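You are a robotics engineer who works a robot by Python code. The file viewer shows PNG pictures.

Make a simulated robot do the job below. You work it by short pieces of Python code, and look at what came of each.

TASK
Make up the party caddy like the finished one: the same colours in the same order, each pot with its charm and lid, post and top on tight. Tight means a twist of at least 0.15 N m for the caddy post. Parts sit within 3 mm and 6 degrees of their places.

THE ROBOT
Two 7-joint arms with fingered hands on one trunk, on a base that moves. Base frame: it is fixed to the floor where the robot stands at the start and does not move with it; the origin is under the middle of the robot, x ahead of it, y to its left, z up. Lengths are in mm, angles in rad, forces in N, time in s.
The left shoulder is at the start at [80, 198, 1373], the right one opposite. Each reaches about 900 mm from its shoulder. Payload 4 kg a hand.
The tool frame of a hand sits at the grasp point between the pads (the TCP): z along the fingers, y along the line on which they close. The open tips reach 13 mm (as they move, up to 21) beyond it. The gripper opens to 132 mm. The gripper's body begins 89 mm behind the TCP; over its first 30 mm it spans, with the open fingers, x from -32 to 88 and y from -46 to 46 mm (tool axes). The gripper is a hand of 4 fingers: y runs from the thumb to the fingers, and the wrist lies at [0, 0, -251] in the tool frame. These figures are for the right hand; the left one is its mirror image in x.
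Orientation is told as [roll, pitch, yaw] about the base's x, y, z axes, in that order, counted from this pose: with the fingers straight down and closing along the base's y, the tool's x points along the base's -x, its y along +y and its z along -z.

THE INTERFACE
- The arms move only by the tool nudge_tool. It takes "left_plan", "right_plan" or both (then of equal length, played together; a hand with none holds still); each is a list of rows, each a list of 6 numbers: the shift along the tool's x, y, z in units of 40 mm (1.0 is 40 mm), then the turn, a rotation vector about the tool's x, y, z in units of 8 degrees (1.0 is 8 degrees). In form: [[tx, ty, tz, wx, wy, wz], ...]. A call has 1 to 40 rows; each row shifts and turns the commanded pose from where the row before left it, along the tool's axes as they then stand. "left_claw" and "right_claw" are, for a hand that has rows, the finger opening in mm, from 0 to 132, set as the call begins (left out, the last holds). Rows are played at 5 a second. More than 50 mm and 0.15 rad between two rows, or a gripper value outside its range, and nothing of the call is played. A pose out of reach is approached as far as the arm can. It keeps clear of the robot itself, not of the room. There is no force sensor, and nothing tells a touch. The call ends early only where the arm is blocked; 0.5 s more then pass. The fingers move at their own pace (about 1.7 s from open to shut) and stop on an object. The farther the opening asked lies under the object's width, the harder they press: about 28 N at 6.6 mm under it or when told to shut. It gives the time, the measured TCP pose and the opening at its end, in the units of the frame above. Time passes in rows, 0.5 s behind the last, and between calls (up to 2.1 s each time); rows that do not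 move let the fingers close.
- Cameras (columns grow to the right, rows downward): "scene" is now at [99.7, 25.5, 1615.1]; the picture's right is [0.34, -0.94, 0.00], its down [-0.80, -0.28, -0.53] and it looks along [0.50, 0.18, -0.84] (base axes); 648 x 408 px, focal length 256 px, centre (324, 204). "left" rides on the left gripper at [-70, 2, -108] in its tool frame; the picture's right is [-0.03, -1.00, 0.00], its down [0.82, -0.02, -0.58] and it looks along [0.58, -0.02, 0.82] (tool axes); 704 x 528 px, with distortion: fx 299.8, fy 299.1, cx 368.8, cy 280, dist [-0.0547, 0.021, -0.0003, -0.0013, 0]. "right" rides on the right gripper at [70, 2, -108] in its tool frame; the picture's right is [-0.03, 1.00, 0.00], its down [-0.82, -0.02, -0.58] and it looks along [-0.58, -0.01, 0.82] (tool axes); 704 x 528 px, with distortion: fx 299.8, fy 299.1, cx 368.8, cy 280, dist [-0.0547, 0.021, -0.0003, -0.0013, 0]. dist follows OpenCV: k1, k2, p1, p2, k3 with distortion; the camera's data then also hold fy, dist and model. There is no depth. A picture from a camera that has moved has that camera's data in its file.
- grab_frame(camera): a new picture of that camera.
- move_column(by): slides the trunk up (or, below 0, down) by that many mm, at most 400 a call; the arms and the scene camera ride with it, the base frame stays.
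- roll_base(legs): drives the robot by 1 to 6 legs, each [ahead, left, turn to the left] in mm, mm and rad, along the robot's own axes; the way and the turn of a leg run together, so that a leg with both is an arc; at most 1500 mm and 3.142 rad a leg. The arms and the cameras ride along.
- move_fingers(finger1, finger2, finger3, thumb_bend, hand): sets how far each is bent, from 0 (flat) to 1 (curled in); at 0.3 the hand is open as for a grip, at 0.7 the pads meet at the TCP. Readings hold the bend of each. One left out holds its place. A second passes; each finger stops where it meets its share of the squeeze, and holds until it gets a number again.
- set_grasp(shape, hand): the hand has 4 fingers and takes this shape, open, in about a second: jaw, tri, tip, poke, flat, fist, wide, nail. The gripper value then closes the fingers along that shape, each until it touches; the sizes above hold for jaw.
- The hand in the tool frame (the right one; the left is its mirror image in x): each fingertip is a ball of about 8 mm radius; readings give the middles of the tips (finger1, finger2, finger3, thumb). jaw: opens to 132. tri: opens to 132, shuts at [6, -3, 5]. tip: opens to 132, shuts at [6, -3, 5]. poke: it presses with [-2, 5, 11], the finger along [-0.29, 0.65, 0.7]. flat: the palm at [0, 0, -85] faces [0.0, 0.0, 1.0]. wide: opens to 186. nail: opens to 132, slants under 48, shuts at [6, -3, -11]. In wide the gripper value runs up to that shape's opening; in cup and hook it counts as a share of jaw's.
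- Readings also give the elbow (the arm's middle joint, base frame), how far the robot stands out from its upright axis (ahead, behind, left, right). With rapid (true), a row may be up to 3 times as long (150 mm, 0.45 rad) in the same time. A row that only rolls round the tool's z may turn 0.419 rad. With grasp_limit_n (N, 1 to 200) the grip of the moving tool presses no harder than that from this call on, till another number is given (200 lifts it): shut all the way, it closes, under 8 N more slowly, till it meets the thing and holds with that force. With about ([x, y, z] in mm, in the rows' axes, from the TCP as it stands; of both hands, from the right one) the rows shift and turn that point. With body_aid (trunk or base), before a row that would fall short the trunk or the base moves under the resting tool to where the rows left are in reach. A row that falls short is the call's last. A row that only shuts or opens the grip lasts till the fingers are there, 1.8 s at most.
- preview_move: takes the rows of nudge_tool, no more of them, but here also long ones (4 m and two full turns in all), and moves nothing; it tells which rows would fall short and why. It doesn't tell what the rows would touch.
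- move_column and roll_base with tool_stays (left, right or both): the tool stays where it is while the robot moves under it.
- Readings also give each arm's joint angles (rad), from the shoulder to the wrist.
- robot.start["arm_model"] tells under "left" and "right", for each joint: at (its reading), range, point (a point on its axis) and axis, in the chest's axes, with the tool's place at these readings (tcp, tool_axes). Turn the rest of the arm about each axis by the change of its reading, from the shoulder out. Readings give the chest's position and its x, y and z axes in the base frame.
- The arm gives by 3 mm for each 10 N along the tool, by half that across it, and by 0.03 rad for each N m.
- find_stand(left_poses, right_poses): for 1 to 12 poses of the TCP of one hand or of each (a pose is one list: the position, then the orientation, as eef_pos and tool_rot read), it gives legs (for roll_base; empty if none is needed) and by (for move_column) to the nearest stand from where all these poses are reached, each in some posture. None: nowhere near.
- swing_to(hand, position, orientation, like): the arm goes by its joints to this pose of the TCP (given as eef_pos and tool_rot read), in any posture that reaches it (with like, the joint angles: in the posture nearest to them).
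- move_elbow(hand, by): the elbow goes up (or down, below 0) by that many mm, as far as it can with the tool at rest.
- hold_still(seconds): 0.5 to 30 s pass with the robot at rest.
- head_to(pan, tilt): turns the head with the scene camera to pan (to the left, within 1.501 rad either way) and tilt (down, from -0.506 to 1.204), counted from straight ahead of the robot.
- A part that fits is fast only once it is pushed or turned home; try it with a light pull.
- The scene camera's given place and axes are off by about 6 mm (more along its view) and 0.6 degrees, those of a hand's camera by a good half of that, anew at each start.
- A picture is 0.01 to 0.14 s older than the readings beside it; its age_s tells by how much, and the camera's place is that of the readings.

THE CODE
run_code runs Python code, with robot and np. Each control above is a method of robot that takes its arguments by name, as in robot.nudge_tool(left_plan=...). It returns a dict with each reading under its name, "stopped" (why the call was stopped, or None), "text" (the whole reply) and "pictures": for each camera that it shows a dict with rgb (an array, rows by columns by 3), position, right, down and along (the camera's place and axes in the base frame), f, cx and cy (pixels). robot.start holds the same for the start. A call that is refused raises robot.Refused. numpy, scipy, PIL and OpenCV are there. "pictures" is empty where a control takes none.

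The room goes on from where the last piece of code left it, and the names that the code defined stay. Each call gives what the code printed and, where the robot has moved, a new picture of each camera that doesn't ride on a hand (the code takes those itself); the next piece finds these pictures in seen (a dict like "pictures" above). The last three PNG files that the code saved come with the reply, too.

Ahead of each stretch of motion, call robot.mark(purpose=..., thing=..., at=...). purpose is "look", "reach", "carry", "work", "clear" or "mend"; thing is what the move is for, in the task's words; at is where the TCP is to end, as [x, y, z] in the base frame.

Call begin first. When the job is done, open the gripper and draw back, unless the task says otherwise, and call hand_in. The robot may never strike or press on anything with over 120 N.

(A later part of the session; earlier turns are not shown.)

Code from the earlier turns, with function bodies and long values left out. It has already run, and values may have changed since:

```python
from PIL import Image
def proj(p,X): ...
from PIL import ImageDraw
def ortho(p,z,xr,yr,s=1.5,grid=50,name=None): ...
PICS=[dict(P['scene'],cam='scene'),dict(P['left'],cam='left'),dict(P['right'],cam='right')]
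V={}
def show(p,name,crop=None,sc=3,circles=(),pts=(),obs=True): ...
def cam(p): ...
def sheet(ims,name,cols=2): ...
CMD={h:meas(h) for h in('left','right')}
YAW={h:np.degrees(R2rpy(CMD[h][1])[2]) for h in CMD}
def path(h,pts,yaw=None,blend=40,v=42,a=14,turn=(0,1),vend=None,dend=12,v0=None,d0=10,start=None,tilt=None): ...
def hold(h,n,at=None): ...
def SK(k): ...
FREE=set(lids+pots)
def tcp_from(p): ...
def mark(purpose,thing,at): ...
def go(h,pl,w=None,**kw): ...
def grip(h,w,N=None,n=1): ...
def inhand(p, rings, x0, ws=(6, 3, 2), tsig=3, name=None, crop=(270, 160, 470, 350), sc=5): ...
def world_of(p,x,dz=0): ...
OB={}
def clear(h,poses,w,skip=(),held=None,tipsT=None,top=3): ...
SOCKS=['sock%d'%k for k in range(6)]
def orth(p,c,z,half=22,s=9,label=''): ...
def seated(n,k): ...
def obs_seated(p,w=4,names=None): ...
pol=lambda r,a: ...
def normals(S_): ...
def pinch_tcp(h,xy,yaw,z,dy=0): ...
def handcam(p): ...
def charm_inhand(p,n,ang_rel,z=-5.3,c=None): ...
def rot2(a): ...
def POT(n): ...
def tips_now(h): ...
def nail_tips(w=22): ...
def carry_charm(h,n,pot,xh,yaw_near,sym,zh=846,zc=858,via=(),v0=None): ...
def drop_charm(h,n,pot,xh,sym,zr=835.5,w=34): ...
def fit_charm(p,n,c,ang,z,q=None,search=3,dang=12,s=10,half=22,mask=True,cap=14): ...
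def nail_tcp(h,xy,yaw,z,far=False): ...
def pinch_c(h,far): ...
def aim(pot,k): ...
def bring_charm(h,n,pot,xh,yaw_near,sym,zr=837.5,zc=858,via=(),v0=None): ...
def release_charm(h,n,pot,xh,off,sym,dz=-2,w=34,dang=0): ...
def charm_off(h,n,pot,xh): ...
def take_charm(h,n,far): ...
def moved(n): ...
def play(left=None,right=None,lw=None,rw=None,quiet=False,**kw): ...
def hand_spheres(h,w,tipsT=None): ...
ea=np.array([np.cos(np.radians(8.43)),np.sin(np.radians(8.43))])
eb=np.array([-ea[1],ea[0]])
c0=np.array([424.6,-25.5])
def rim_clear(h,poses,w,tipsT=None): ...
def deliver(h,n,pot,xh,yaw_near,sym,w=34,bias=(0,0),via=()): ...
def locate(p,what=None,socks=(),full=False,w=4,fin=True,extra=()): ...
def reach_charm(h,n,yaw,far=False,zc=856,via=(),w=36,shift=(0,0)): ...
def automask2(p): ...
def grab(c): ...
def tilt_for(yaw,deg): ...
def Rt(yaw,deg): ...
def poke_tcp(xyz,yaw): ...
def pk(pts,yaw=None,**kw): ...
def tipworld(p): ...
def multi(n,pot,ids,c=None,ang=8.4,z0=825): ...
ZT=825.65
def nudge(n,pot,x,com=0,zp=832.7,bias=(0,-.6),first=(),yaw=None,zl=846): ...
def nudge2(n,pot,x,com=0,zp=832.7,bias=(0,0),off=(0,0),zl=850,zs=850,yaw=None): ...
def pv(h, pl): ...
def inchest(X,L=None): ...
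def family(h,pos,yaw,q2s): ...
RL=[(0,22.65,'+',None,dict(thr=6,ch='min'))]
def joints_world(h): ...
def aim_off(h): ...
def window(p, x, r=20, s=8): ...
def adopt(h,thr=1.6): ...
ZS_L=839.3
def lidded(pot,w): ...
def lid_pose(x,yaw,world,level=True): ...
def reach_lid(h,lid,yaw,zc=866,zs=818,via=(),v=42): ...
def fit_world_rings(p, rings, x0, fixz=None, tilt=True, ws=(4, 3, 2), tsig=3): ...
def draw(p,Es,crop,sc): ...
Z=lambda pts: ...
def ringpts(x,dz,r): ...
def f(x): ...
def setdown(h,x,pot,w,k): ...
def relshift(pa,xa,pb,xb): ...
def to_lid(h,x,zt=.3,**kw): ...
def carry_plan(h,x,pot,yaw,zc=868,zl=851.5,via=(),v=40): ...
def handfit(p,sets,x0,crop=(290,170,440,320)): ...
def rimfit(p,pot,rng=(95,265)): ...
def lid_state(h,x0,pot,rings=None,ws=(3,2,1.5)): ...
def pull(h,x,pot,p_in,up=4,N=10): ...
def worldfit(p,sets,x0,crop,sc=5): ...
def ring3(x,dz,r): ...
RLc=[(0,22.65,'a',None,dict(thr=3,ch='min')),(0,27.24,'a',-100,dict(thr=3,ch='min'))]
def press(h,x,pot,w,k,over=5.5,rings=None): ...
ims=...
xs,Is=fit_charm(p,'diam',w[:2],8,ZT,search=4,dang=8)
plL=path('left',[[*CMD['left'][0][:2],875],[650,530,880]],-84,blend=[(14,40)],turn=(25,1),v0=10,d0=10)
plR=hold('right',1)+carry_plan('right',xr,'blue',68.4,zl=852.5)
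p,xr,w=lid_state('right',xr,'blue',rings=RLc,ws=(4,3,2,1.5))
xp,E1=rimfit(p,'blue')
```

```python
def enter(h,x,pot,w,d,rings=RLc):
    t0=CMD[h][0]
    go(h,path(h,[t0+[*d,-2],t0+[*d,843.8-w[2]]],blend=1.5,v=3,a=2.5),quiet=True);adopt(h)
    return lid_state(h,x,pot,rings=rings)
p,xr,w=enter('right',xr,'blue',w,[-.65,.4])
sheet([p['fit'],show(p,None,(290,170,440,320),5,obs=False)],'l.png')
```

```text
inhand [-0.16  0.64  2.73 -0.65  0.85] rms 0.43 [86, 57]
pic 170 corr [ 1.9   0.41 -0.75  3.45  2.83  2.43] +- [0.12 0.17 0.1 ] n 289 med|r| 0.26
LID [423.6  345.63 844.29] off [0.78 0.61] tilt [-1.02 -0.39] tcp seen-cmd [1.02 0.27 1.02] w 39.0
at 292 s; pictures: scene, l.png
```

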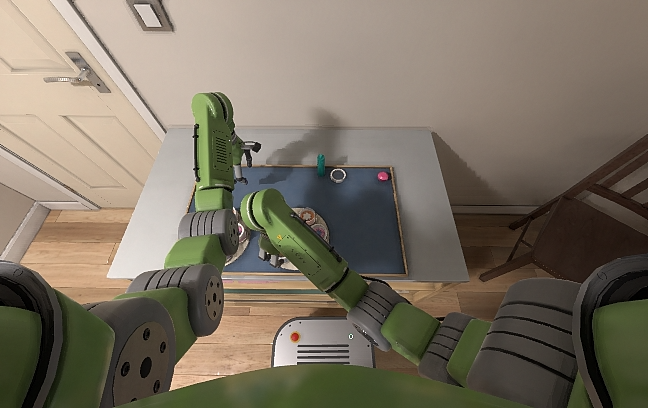

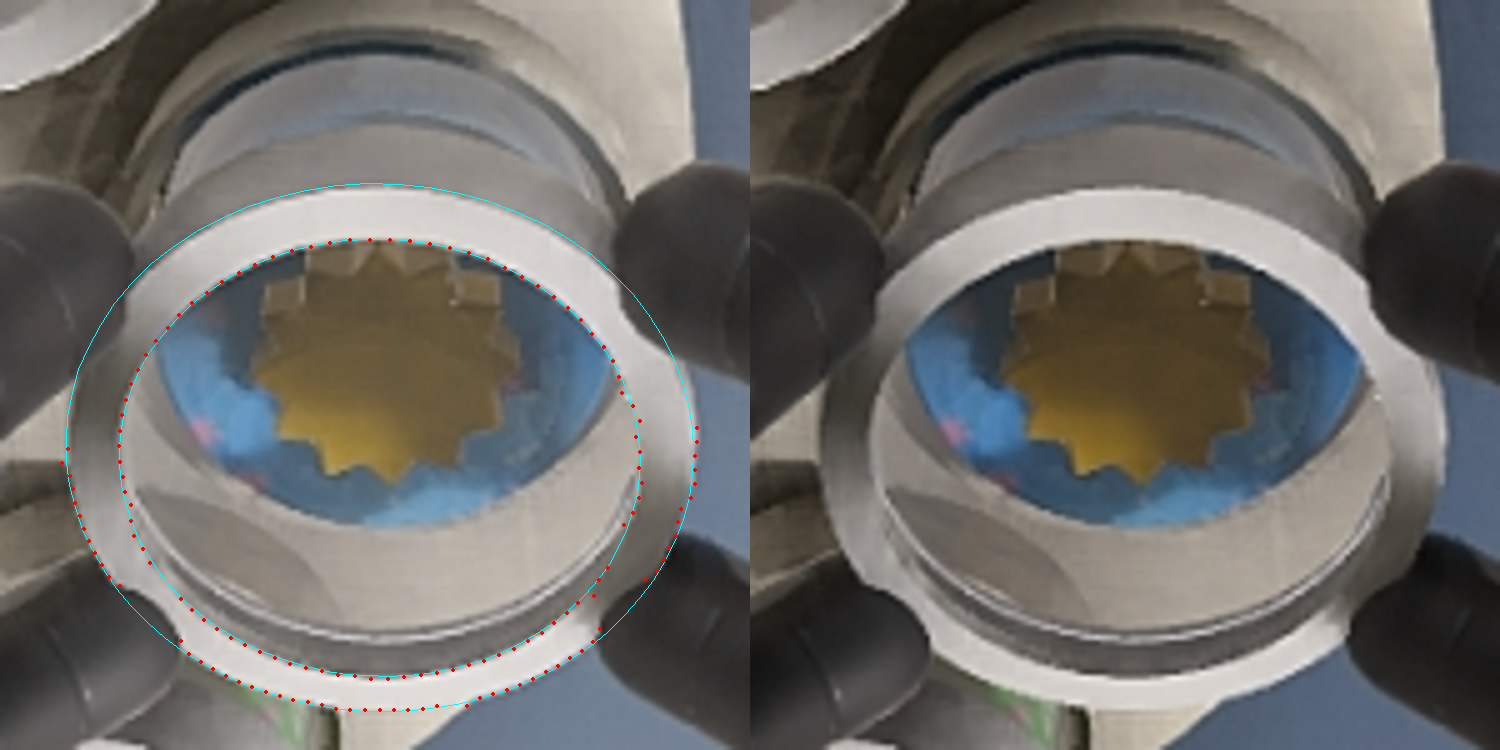

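```python
def press(h,x,pot,w,k,over=5.5,rings=None,N=20):
    mark('work','lid of the %s pot: press it home'%pot,[*POT(pot),840])
    d=np.clip(SK(k)[:2]-w[:2],-1.2,1.2)*.6
    go(h,path(h,[CMD[h][0]+[*d,ZS_L-w[2]-over]],v=2.5,a=2.5),quiet=True,grasp_limit_n=N);adopt(h)
    return lid_state(h,x*[1,1,1,.3,.3]-[0,0,.8,0,0],pot,rings=rings)
p_in,x_in,w=press('right',xr,'blue',w,2,over=6.5,rings=RLc)
load=tcp_from(p_in)[0][2]-CMD['right'][0][2];print('load mm',load)
if load>4 and w[2]<839.8: p,xr,w=pull('right',x_in,'blue',p_in)
else: p_in['fit'].save('l.png')
```

```text
inhand [ 0.39  0.55  1.6  -0.31  0.88] rms 0.41 [83, 55]
pic 171 corr [0.43 0.89 0.05 3.17 3.72 2.48] +- [0.11 0.16 0.1 ] n 272 med|r| 0.28
LID [424.26 345.75 839.26] off [1.44 0.73] tilt [-0.47 -0.19] tcp seen-cmd [1.85 1.07 6.36] w 38.0
load mm 6.355968057296309
right t=294.9 pos [423.3 344.6 845.5] err [ 0.23 -0.23  0.14] rpy [-0.06 -0.4  68.53] rerr [ 0.35 -0.2   0.13] w 39.0 q [-0.86 -0.02  0.57  1.38  2.17  2.48  0.44] chest z 1318.0
   tips [[18.1, 26.5, 4.8], [-17.6, 27.2, 5.4], [-17.8, -26.7, 4.0], [19.2, -25.7, 4.5]]
inhand [-0.12  0.64  4.06  0.48  1.66] rms 0.43 [85, 54]
pic 172 corr [ 0.42  0.22 -0.54  3.92  3.14  2.71] +- [0.12 0.17 0.1 ] n 284 med|r| 0.26
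LID [423.04 345.54 842.16] off [0.22 0.52] tilt [-0.17 -1.43] tcp seen-cmd [0.52 0.34 0.86] w 39.0
charm shift under the lid (tool x,y) mm 0.0 0.0 score 0.95
at 295 s; pictures: scene, l.png
```

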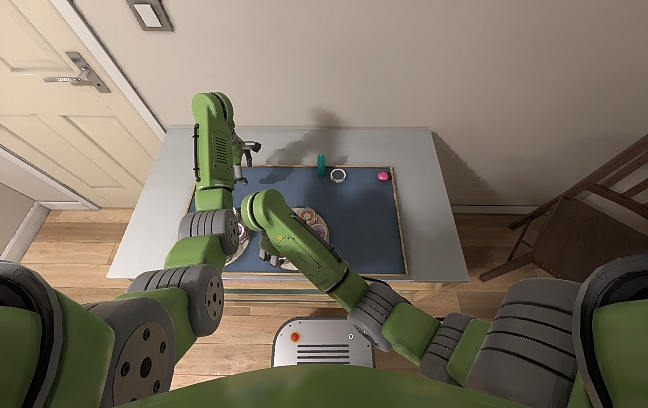

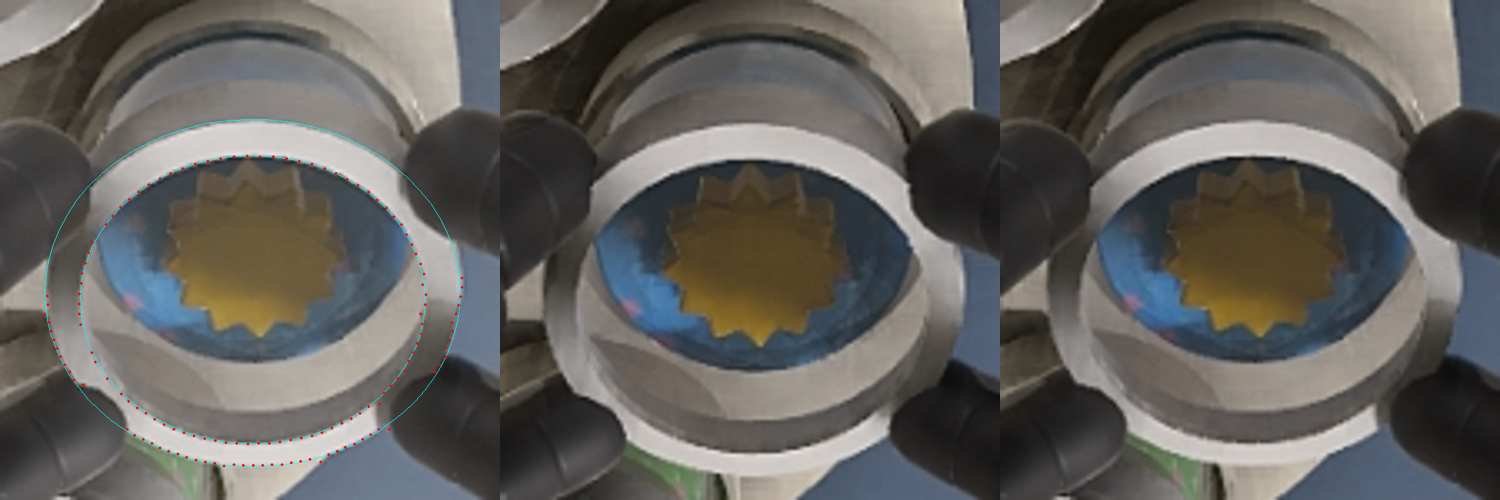

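```python
mark('work','blue pot: set it back',[*POT('blue'),841])
d=np.clip(SK(2)[:2]-w[:2],-1.4,1.4)*.6
go('right',path('right',[CMD['right'][0]+[*d,838.8-w[2]-2.5]],v=3,a=3),quiet=True);adopt('right')
mark('clear','lid of the blue pot',CMD['right'][0]);grip('right',53)
p,xr,w=lid_state('right',[0,0.5,2,0,0],'blue',rings=RLc);relshift(p_in,x_in,p,xr)
xs,Is=fit_charm(p,'sun',w[:2],8,ZT,search=4,dang=8);print(xs[:2]-w[:2],xs[2]-8.4,w[:2]-SK(2)[:2])
xt_,It=fit_charm(p,'tria',POT('purple'),8,ZT,search=4,dang=8);print(xt_[:2]-POT('purple'),xt_[2]-8.4)
lidded('blue',w)
print(c0,ea,eb,(V['lidD']-c0)@ea)
ims=[ortho(cam(PICS[i]),801,(700,820),(160,300),5,grid=20) for i in(153,)]
sheet([Is,It]+ims,'l.png',3)
```

```text
right t=297.3 pos [423.1 344.9 840.5] err [-0.25  0.15  1.  ] rpy [ 0.06 -0.29 68.41] rerr [ 0.29 -0.05  0.01] w 53.6 q [-0.86 -0.02  0.56  1.38  2.19  2.45  0.45] chest z 1317.8
   tips [[18.2, 34.0, 5.0], [-17.7, 34.0, 4.9], [-18.3, -34.9, 5.1], [18.6, -34.5, 5.1]]
inhand [ 0.23  0.58  1.26 -0.2   0.68] rms 0.34 [87, 60]
pic 173 corr [ 0.28 -0.21 -0.92  3.02  3.23  2.39] +- [0.11 0.16 0.1 ] n 280 med|r| 0.3
LID [423.19 344.82 839.63] off [ 0.38 -0.2 ] tilt [-0.56 -0.4 ] tcp seen-cmd [0.47 0.07 1.39] w 53.6
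charm shift under the lid (tool x,y) mm 0.0 0.0 score 0.95
charm sun p 173 [423.42 345.36  11.33] q 0.67
[0.23 0.54] 2.925872562797963 [-0.32 -0.58]
charm tria p 173 [433.15 276.68   9.8 ] q 0.63
[-0.35 -0.72] 1.4011027332329302
[424.6 -25.5] [0.99 0.15] [-0.15  0.99] 357.35177707122557
at 297 s; pictures: scene
```

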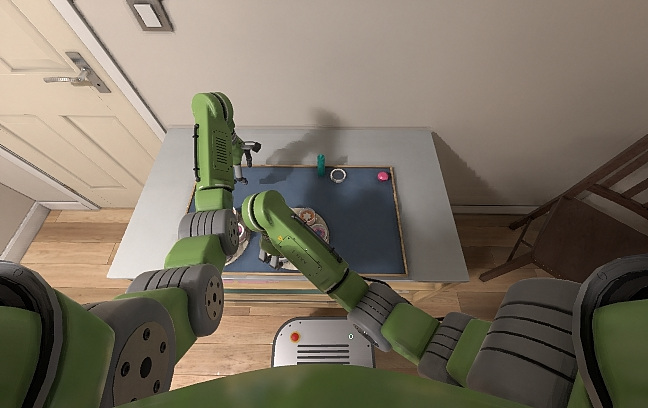

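```python
mark('reach','lid for the orange pot',[*V['lidD'],802])
tgD=V['lidD']-2*ea
pl=path('right',[[*CMD['right'][0][:2],868],[660,222,868],[*tgD,868],[*tgD,822]],98.4,blend=[(18,35),60,(45,28)],turn=(25,-60),v0=10,d0=12,vend=12,dend=16)
c=clear('right',pl,52,skip=SOCKS,top=4);print(len(pl),c,rim_clear('right',pl,52))
assert min(v for n,v in c if n!='blue')>3
go('right',pl,52);adopt('right')
p=grab('right');xr=inhand(p,RL,[0,0,22]);locate(p,extra=obs_seated(p));print(world_of(p,xr),tcp_from(p)[0]-CMD['right'][0])
sheet([show(p,None,(0,0,704,528),1,obs=False),ortho(cam(p),801,(715,815),(170,270),7,grid=10)],'l2.png')
```

```text
14 [('blue', 2.8), ('purple', 5.7), ('green', 7.8), ('lidD', 11.5)] 11.2
right t=300.6 pos [748.7 218.  821.1] err [ 0.91  0.27 -0.9 ] rpy [-0.17 -0.11 98.2 ] rerr [ 0.14 -0.15 -0.2 ] w 52.7 q [-0.24  0.85  0.09  0.54  2.59  1.78 -0.3 ] chest z 1317.5
   tips [[18.2, 34.0, 5.0], [-17.7, 34.0, 4.9], [-18.2, -33.8, 5.5], [18.7, -33.9, 5.2]]
inhand [-0.81 -0.05 22.28  0.09 -0.62] rms 0.23 [90]
pic 174 corr [ 0.5   0.8   0.34 -0.2  -1.57 -2.27] +- [0.26 0.28 0.28] n 120 med|r| 0.26
[749.77 218.69 799.79] [1.92 0.1  0.07]
at 301 s; pictures: scene, l2.png
```

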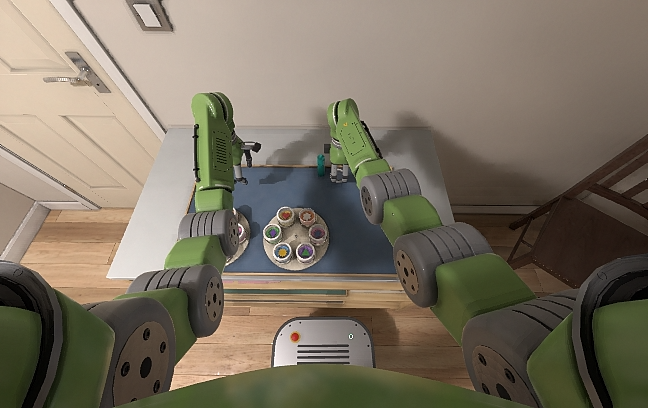

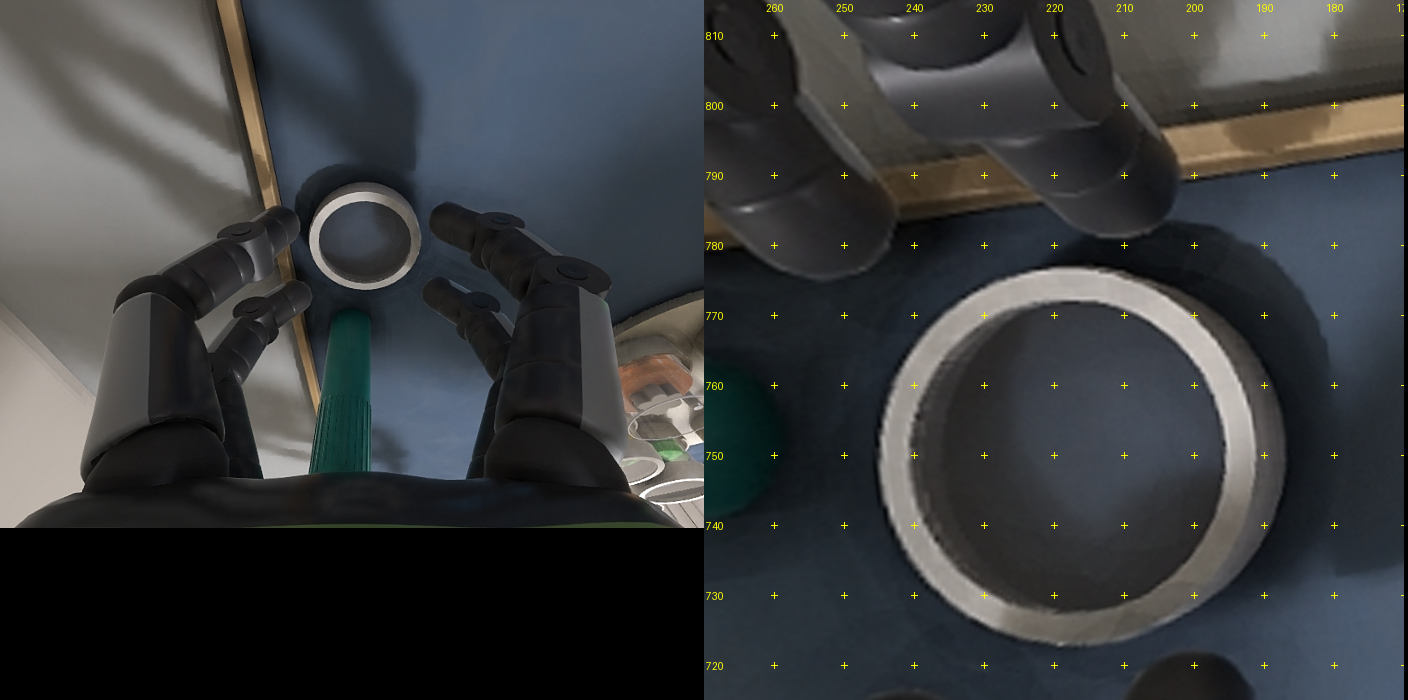

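```python
t0=CMD['right'][0];R=CMD['right'][1];base_=t0+R@[xr[0],xr[1],0];zl0=t0[2]-xr[2]   # commanded z at which the lid's top is at the TCP
pts=[np.r_[base_[:2]+o*ea,zl0+dz] for o,dz in((-4.5,12.3),(-5.5,8.3),(-10.5,5.8),(-13,.8))]
pl=path('right',pts,blend=1.2,v=4,a=3,vend=3,dend=14);print(len(pl))
go('right',pl);adopt('right')
p=grab('right');xr=inhand(p,RL,[0,-4,3],name='a2.png',crop=(280,170,440,320));locate(p,what=[],extra=obs_seated(p));print(world_of(p,xr))
sheet([Image.open('a2.png'),show(p,None,(0,0,704,528),1,obs=False)],'l.png')
```

```text
8
right t=302.5 pos [737.2 216.2 802. ] err [ 2.34 -0.43  1.48] rpy [-0.29 -0.11 98.2 ] rerr [ 0.15 -0.27 -0.2 ] w 52.2 q [-0.24  0.79  0.1   0.58  2.6   1.76 -0.28] chest z 1318.7
   tips [[18.2, 34.0, 5.0], [-17.7, 34.0, 4.9], [-18.2, -33.8, 5.5], [18.7, -33.9, 5.2]]
inhand [ 0.3  -3.63  3.02 -0.12 -0.33] rms 0.21 [90]
Traceback (most recent call last):
  File "code152", line 5, in <module>
    p=grab('right');xr=inhand(p,RL,[0,-4,3],name='a2.png',crop=(280,170,440,320));locate(p,what=[],extra=obs_seated(p));print(world_of(p,xr))
                                                                                  ~~~~~~^^^^^^^^^^^^^^^^^^^^^^^^^^^^^^^
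  File "code58", line 6, in locate
    rr=np.concatenate([res(OBS[k])*OBS[k]['sd'] for k in ks])
ValueError: need at least one array to concatenate
at 303 s; pictures: scene, a2.png
```

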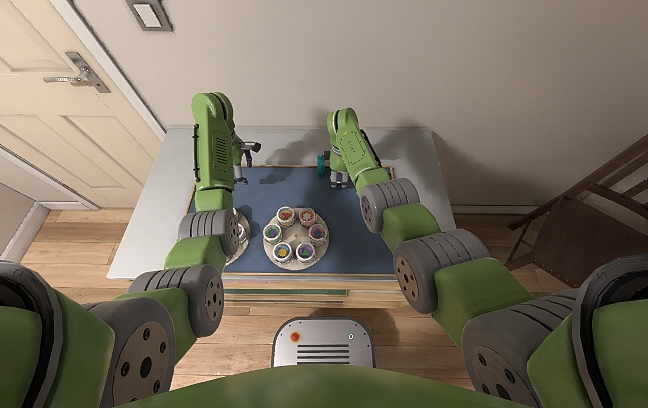

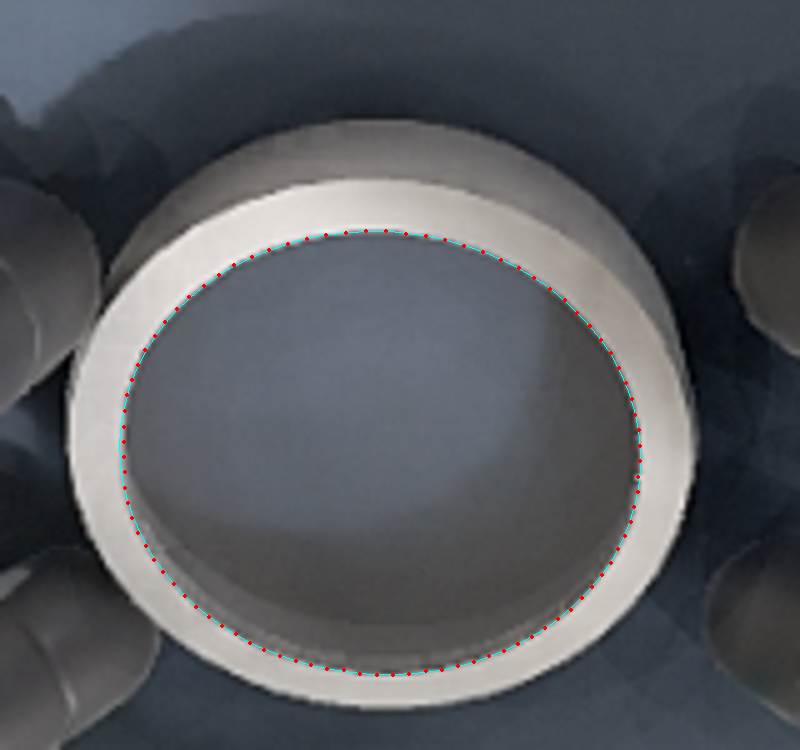

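```python
grip('right',30,8)
pr_=grab('right');xr=inhand(pr_,RL,[0,0,2.5]);FREE.discard('lidD');OB.pop('lidD')
assert xr[2]<2.9 and abs(xr[3])<2.5
plR=carry_plan('right',xr,'orange',68.4,zl=852.5)
c=clear('right',plR,41,held=(27.3,14),skip=SOCKS,top=4);print(len(plR),c);assert c[0][1]>3
mark('carry','lid for the orange pot',plR[-1][0])
go('right',plR);adopt('right')
p,xr,w=lid_state('right',xr,'orange',rings=RLc,ws=(4,3,2,1.5))
xp,E1=rimfit(p,'orange');print(world_of(p,xr,11.66),POT('orange'))
sheet([show(p,None,(0,0,704,528),1),p['fit'],draw(p,E1,(290,170,440,320),4)],'l3.png')
```

```text
right t=303.3 pos [737.3 216.3 801.6] err [ 2.44 -0.33  1.08] rpy [-0.46 -0.23 98.09] rerr [ 0.29 -0.42 -0.31] w 41.1 q [-0.24  0.79  0.1   0.58  2.6   1.76 -0.28] chest z 1318.6
   tips [[17.5, 27.0, 4.3], [-18.1, 27.6, 4.6], [-18.1, -29.5, 4.8], [19.0, -28.2, 5.5]]
inhand [-0.63 -0.01  2.38 -0.25 -0.1 ] rms 0.17 [90]
12 [('orange', 4.9), ('pink', 9.8), ('post', 10.7), ('yellow', 11.1)]
right t=306.1 pos [553.4 294.9 855.1] err [0.4  1.05 0.22] rpy [ 0.    0.11 68.12] rerr [-0.11  0.04 -0.28] w 39.9 q [-0.56  0.14  0.56  1.19  2.22  2.42  0.18] chest z 1317.6
   tips [[18.4, 25.7, 4.2], [-18.1, 27.6, 4.6], [-18.7, -28.6, 5.6], [19.3, -27.2, 4.8]]
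inhand [-0.65 -0.36  3.39 -0.41 -1.24] rms 0.56 [82, 51]
pic 177 corr [ 0.95  0.86 -0.69  2.02  0.31 -2.51] +- [0.12 0.2  0.1 ] n 242 med|r| 0.27
LID [553.76 294.87 851.51] off [0.52 0.43] tilt [0.09 1.11] tcp seen-cmd [0.19 0.55 0.01] w 39.9
rings [553.6  295.32 835.8   -0.     0.  ] rms 0.12 [57]
[553.77 295.09 839.85] [553.24 294.44]
at 306 s; pictures: scene, l3.png
```

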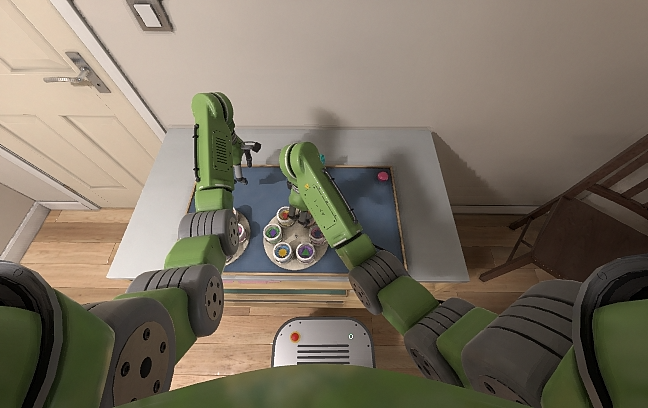

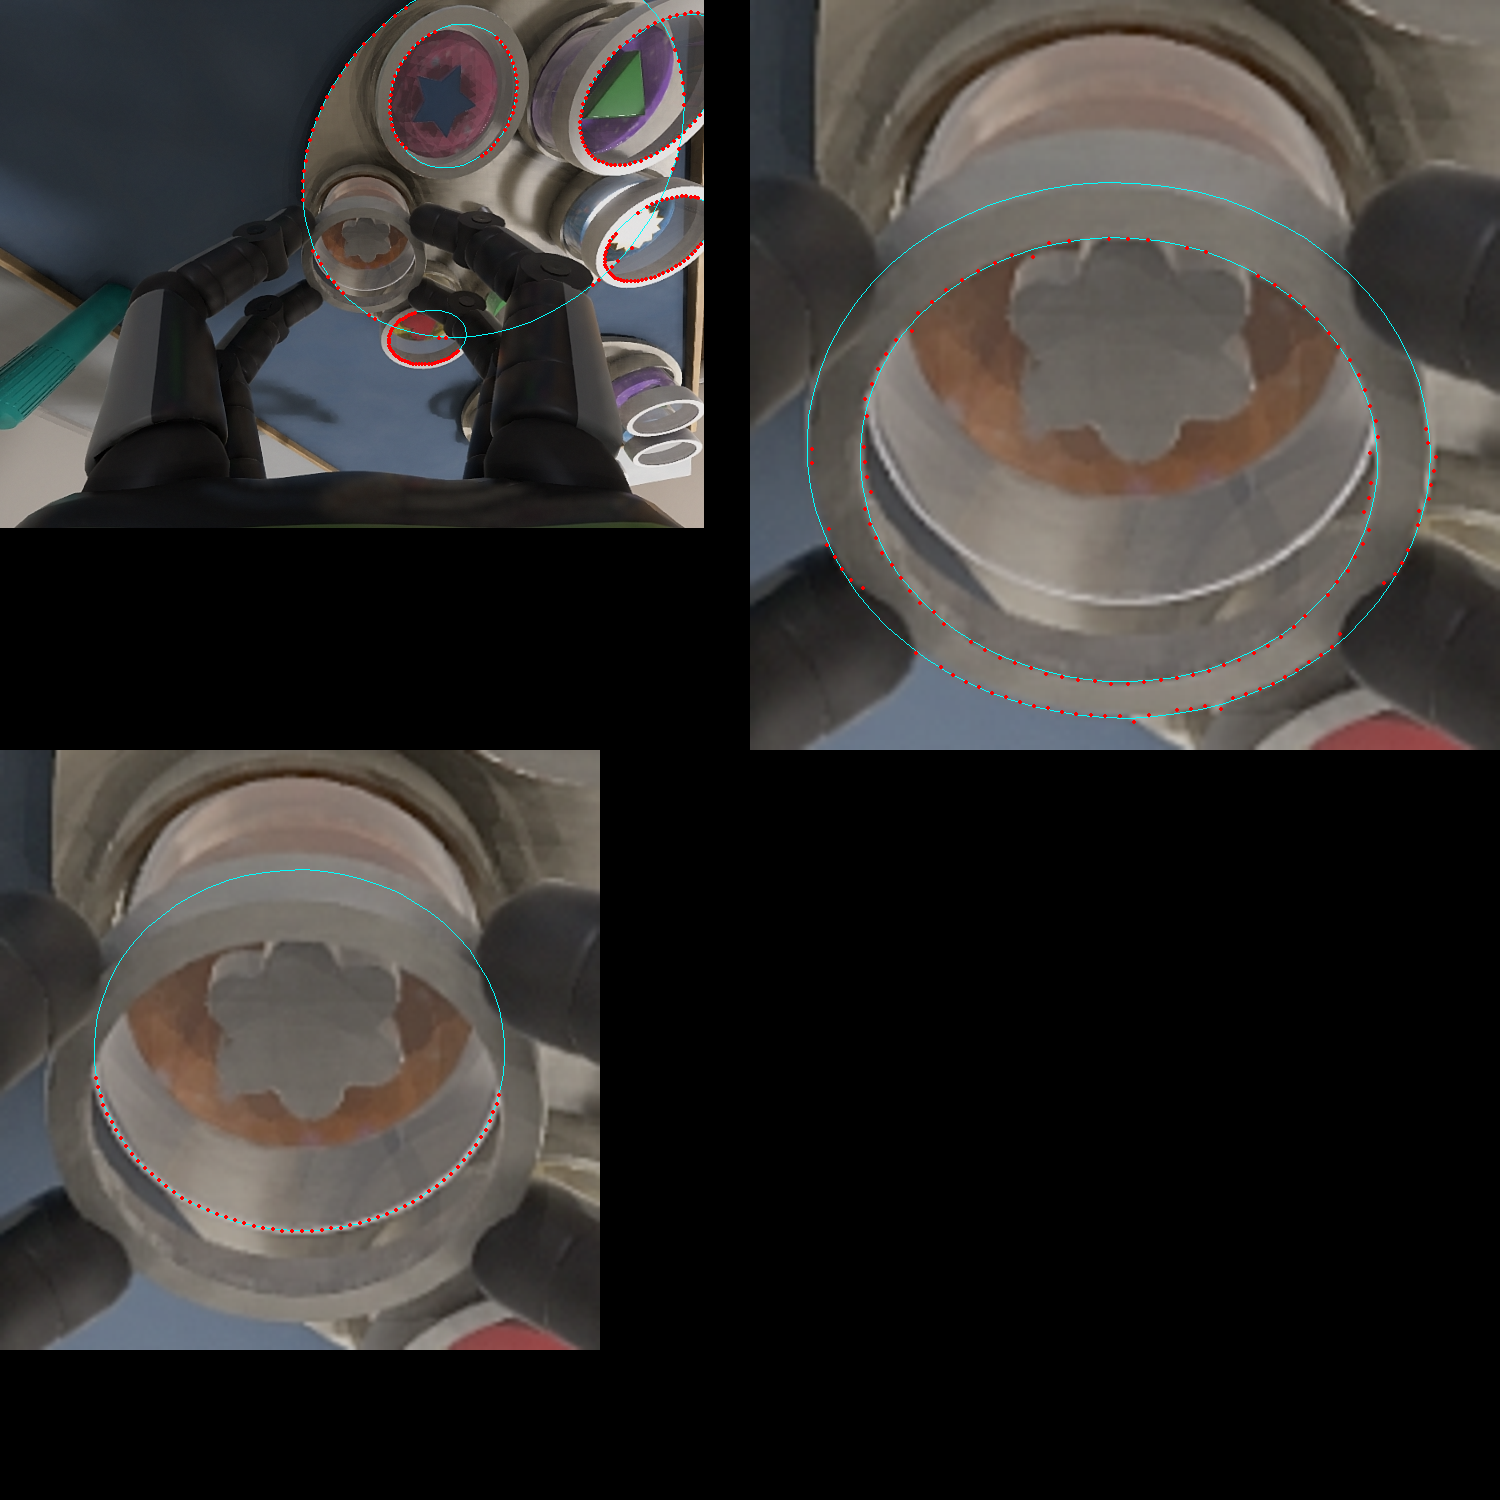

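```python
p,xr,w=enter('right',xr,'orange',w,[-.2,.15])
assert w[2]<845.5 and np.hypot(*(w[:2]-xp[:2]))<1.5
p_in,x_in,w=press('right',xr,'orange',w,5,over=6.5,rings=RLc)
load=tcp_from(p_in)[0][2]-CMD['right'][0][2];print('load mm',load)
if load>4 and w[2]<839.9:
    p,xr,w=pull('right',x_in,'orange',p_in);Image.open('l.png').save('l4.png')
else: p_in['fit'].save('l4.png')
```

```text
inhand [-0.33 -0.36  2.82 -0.87 -0.85] rms 0.44 [79, 49]
pic 178 corr [ 0.13 -0.06 -1.11  2.93 -0.34 -3.01] +- [0.11 0.19 0.09] n 226 med|r| 0.28
LID [554.37 295.14 845.59] off [1.13 0.71] tilt [-0.49  0.92] tcp seen-cmd [1.12 0.98 1.24] w 39.9
Traceback (most recent call last):
  File "code154", line 2, in <module>
    assert w[2]<845.5 and np.hypot(*(w[:2]-xp[:2]))<1.5
           ^^^^^^^^^^^^^^^^^^^^^^^^^^^^^^^^^^^^^^^^^^^^
AssertionError
at 307 s; pictures: scene
```

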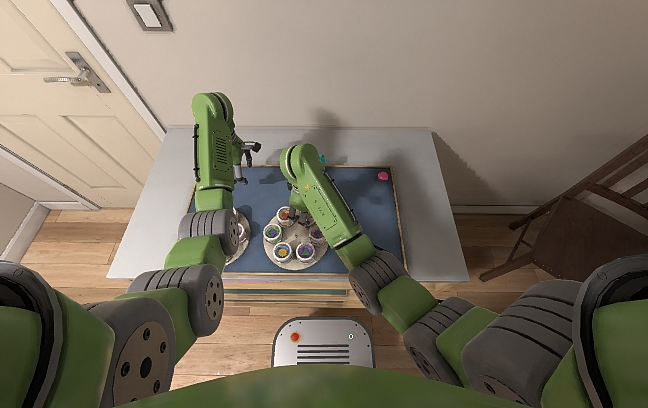

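```python
xp2,E1=rimfit(p,'orange');print(world_of(p,xr,11.66))
sheet([p['fit'],draw(p,E1,(290,170,440,320),5),show(p,None,(290,170,440,320),5,obs=False),show(PICS[170],None,(290,170,440,320),5,obs=False)],'l5.png')
```

```text
rings [553.6 295.3 835.8   0.    0. ] rms 0.25 [56]
[554.27 295.33 833.93]
at 307 s; pictures: l5.png
```

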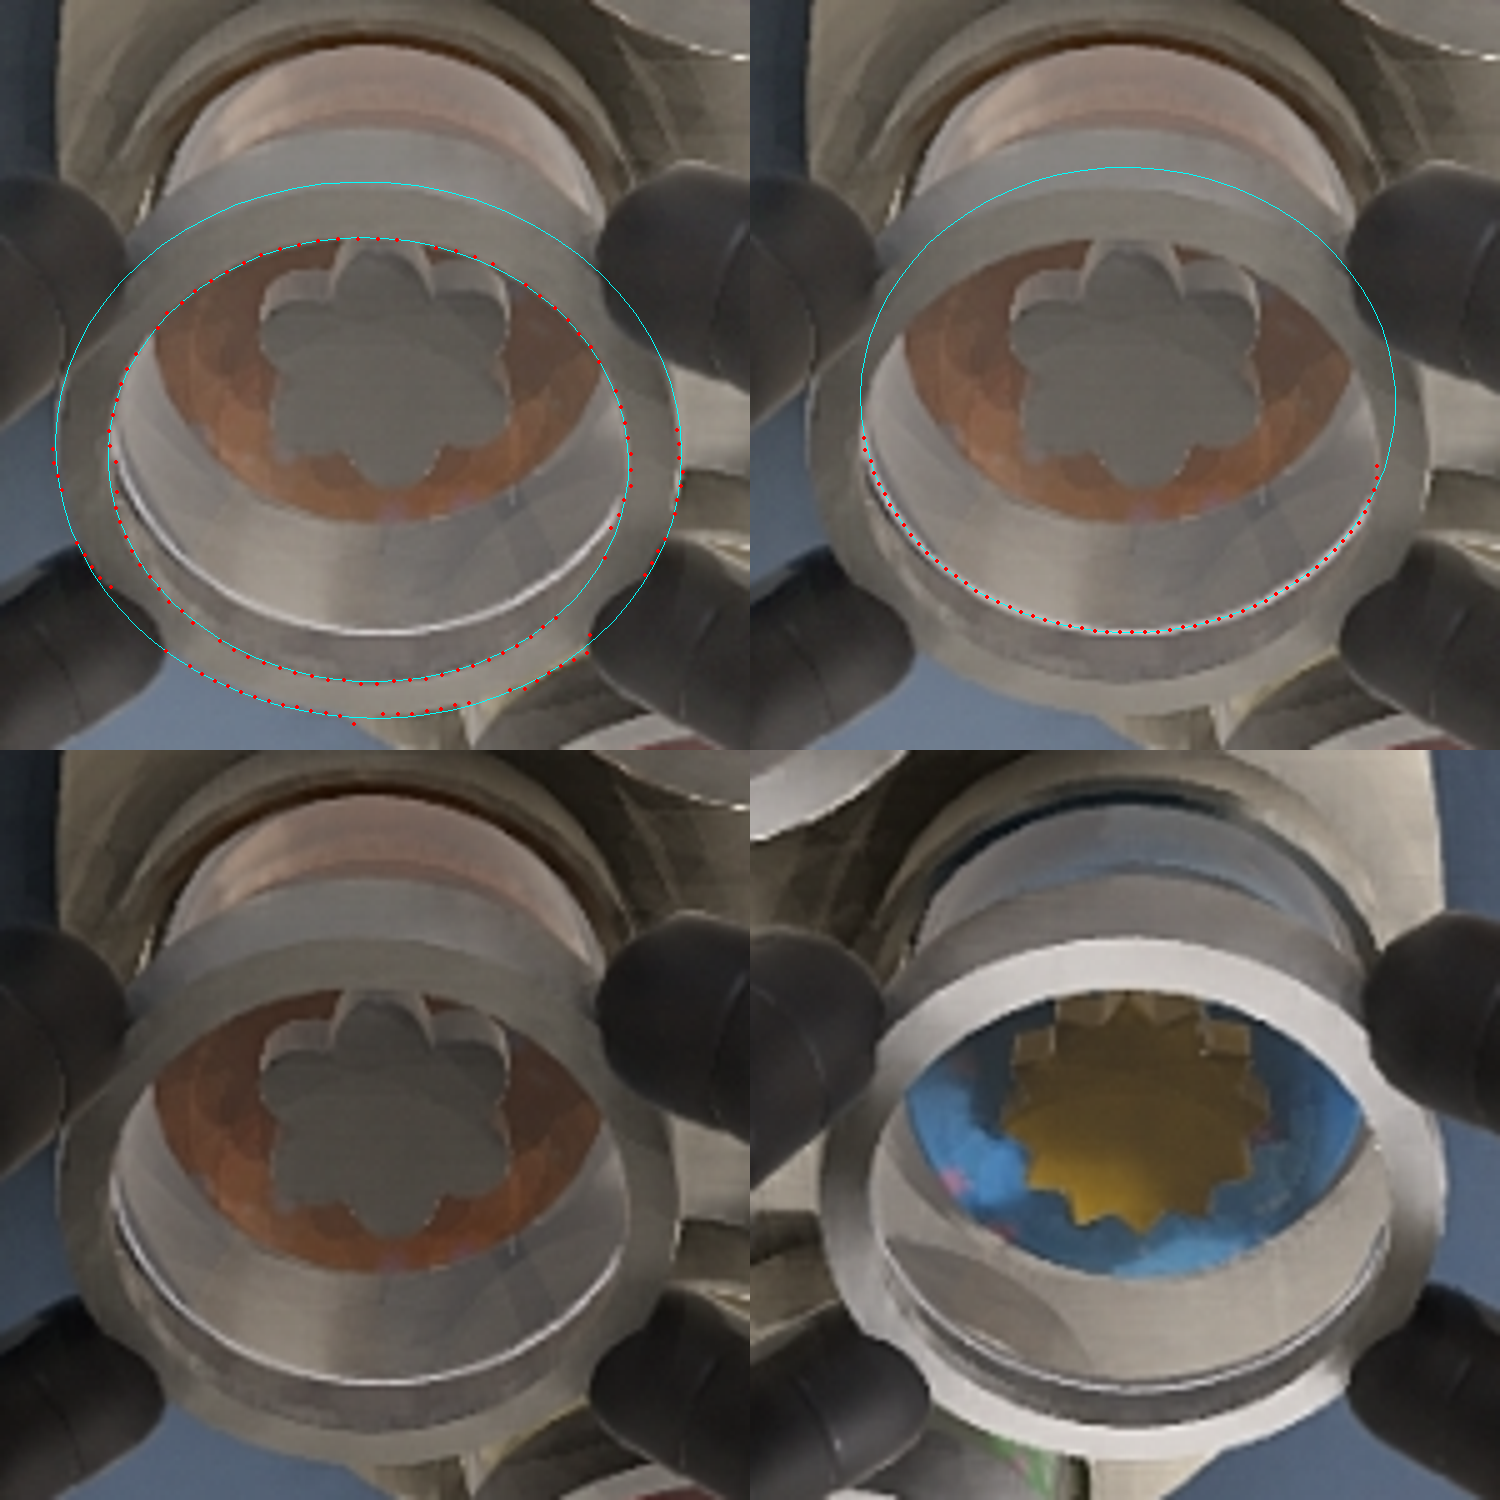

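```python
p_in,x_in,w=press('right',xr,'orange',w,5,over=6.5,rings=RLc)
load=tcp_from(p_in)[0][2]-CMD['right'][0][2];print('load mm',load)
if load>4 and w[2]<839.9:
    p,xr,w=pull('right',x_in,'orange',p_in);Image.open('l.png').save('l4.png')
else: p_in['fit'].save('l4.png')
```

```text
inhand [-0.5   0.17  3.78 -0.36  0.05] rms 0.44 [82, 44]
pic 179 corr [ 1.12  1.51  0.18  3.35  1.17 -3.25] +- [0.12 0.19 0.08] n 211 med|r| 0.31
LID [554.28 295.07 839.18] off [1.04 0.64] tilt [-0.1   0.13] tcp seen-cmd [1.77 1.26 8.57] w 39.4
load mm 8.570346682425566
right t=309.9 pos [553.1 294.6 847.3] err [ 0.64  1.32 -0.15] rpy [ 0.06  0.11 68.07] rerr [-0.09  0.1  -0.33] w 39.5 q [-0.56  0.14  0.54  1.2   2.24  2.39  0.2 ] chest z 1316.8
   tips [[17.8, 25.5, 4.4], [-18.2, 27.4, 5.0], [-18.1, -26.8, 5.6], [18.8, -26.5, 4.2]]
inhand [-0.62 -0.01  5.08 -0.14 -0.58] rms 0.52 [88, 43]
pic 180 corr [-0.19  0.37 -0.75  1.86  0.67 -3.78] +- [0.11 0.19 0.09] n 230 med|r| 0.28
LID [553.35 294.41 843.24] off [ 0.11 -0.02] tilt [0.1  0.36] tcp seen-cmd [0.64 0.58 0.87] w 39.5
charm shift under the lid (tool x,y) mm 0.0 -0.125 score 0.98
at 310 s; pictures: scene, l.png, l4.png
```

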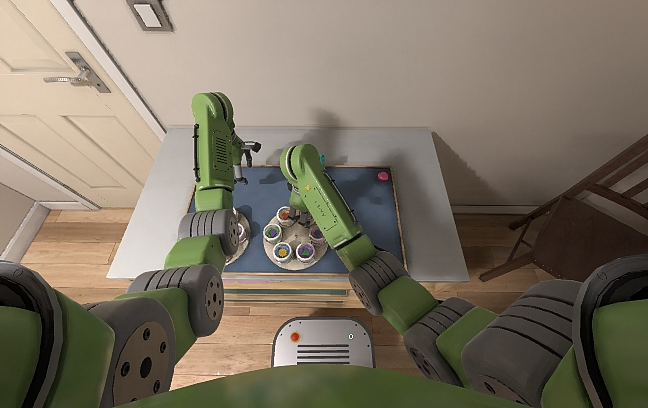

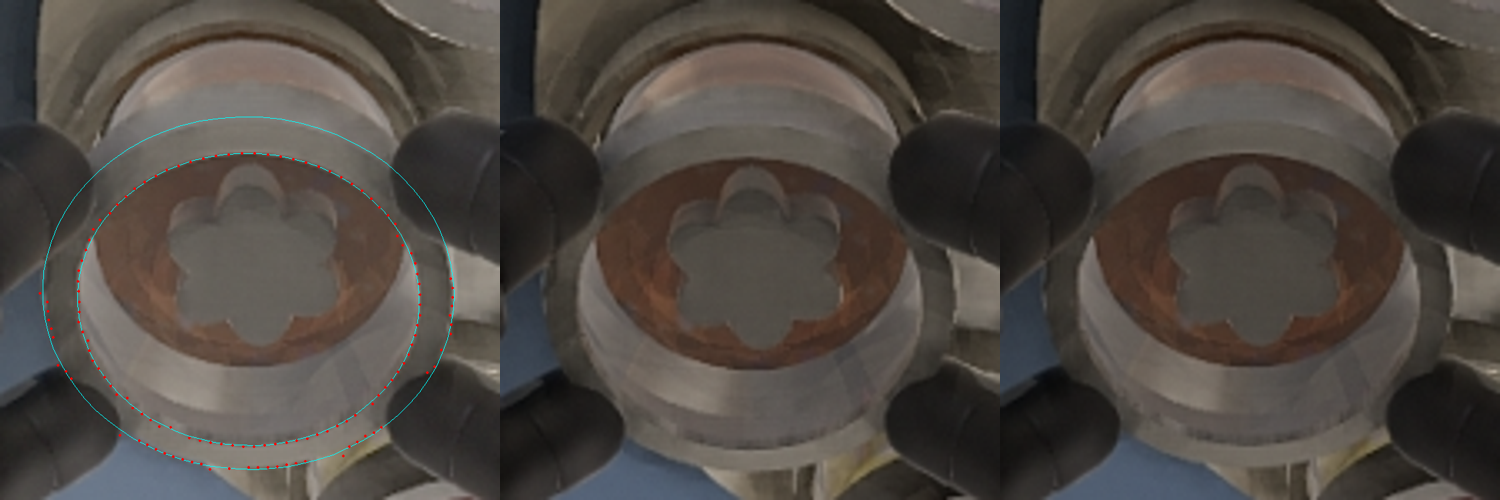

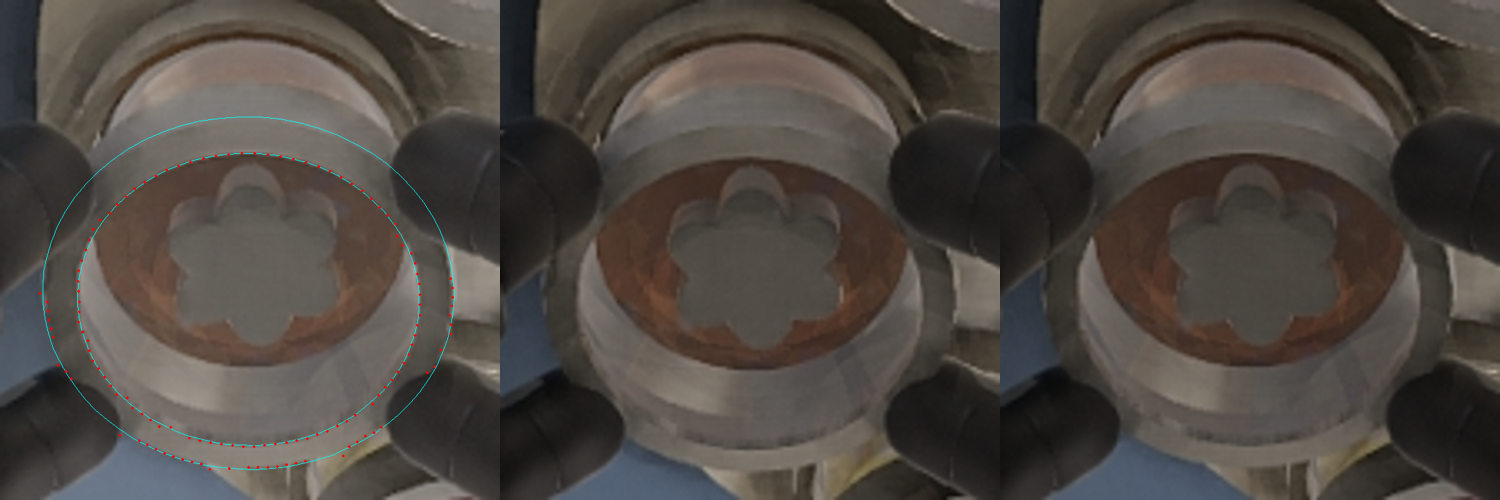

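```python
mark('work','orange pot: set it back',[*POT('orange'),843])
d=np.clip(SK(5)[:2]-w[:2],-1.4,1.4)*.6
go('right',path('right',[CMD['right'][0]+[*d,838.8-w[2]-2.5]],v=3,a=3),quiet=True);adopt('right')
mark('clear','lid of the orange pot',CMD['right'][0]);grip('right',53)
p,xr,w=lid_state('right',[0,0,2.5,0,0],'orange',rings=RLc);relshift(p_in,x_in,p,xr)
xs,Is=fit_charm(p,'flower',w[:2],10,ZT,search=4,dang=8);print(xs[:2]-w[:2],xs[2]-8.4,w[:2]-SK(5)[:2])
lidded('orange',w)
def around(q_,X,half=45,sc=5,asp=1):
    u,v=proj(cam(q_),np.array([X],float))[0];u,v=int(u),int(v);im=show(q_,None,(u-half,v-int(half*asp),u+half,v+int(half*asp)),sc,obs=False);ImageDraw.Draw(im).text((3,3),'p%d'%q_['id'],fill=(255,255,0));return im
def views(X,m=30,maxd=400,ids=None):
    o=[]
    for q_ in PICS:
        if q_['cam']=='scene' or (ids and q_['id'] not in ids): continue
        c=cam(q_);v=np.array(X,float)-c['position']
        if v@c['along']<30 or np.hypot(v@c['right'],v@c['down'])>1.5*(v@c['along']): continue
        u_=proj(c,np.array([X],float))[0]
        if m<u_[0]<704-m and m<u_[1]<460 and np.linalg.norm(v)<maxd and not q_['mask'][int(u_[1]),int(u_[0])]: o.append((round(np.linalg.norm(v)),q_['id'],'p%d'%q_['id'] in V))
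    return sorted(o)
print('post top',views([*V['post'],880])[:25]);print('model top',views([*V['fin'],905])[:20]);print('stud',views([*V['cad'],805])[:25]);print('knob',views([*V['knob'],800])[:20])
Is.save('l.png')
```

```text
right t=312.0 pos [552.8 293.4 841.9] err [0.06 0.49 1.39] rpy [-0.11  0.17 68.24] rerr [-0.2  -0.04 -0.16] w 54.2 q [-0.56  0.15  0.52  1.19  2.26  2.36  0.22] chest z 1316.8
   tips [[18.1, 34.5, 4.8], [-18.1, 34.5, 5.6], [-17.6, -34.8, 5.2], [19.0, -33.7, 5.9]]
inhand [-1.08  0.04  3.19  0.06 -0.72] rms 0.42 [84, 65]
pic 181 corr [-1.19  0.24  0.98  2.64  1.13 -2.38] +- [0.12 0.19 0.08] n 218 med|r| 0.26
LID [554.83 294.82 838.78] off [1.6  0.38] tilt [0.3  0.37] tcp seen-cmd [1.73 0.9  1.45] w 54.2
charm shift under the lid (tool x,y) mm 0.0 0.0 score 0.98
charm flower p 181 [554.45 295.83  12.02] q 0.67
[-0.38  1.01] 3.6158664042273436 [1.02 1.03]
post top [(198, 120, True), (198, 123, True)]
model top [(232, 4, True), (254, 104, True), (254, 105, True), (339, 5, True)]
stud [(135, 21, True), (148, 80, True), (148, 81, True), (148, 82, True), (153, 96, True), (154, 97, True), (155, 99, True), (156, 100, True), (158, 20, True), (162, 43, True), (162, 44, True), (166, 57, True), (166, 58, True), (169, 56, True), (170, 42, True), (170, 98, True), (174, 126, True), (174, 147, True), (175, 129, True), (175, 171, True), (176, 159, True), (176, 160, True), (177, 125, True), (177, 149, True), (178, 16, True)]
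knob [(184, 167, True), (185, 165, True), (199, 36, True), (210, 28, True), (259, 143, True), (260, 144, True), (267, 132, True), (357, 59, True), (362, 14, True), (385, 56, True), (386, 21, True), (387, 57, True), (389, 58, True)]
at 312 s; pictures: scene, l.png
```

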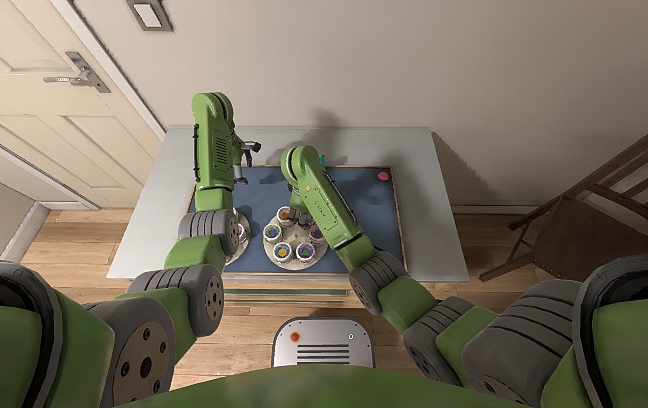

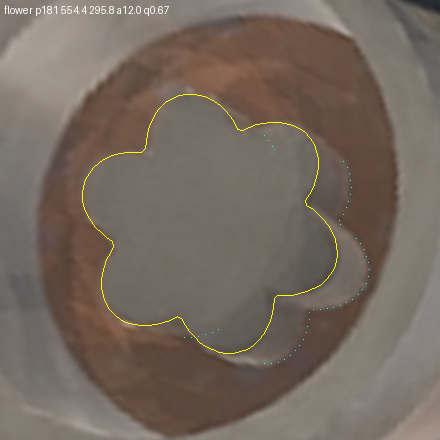

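```python
ims=[around(PICS[120],[*V['post'],850],60,4,1.6),around(PICS[174],[*V['post'],830],60,4,1.6),around(PICS[105],[*V['fin'],870],95,3),around(PICS[4],[*V['fin'],890],80,3.5)]
sheet(ims,'l.png',4)
ims=[around(PICS[i],[*V['cad'],802],22,9) for i in(21,100,103,158,133,106)]+[around(PICS[i],[*V['knob'],800],50,4) for i in(143,36,28)]
sheet(ims,'l2.png',3)
```

```text
at 312 s; pictures: l2.png
```

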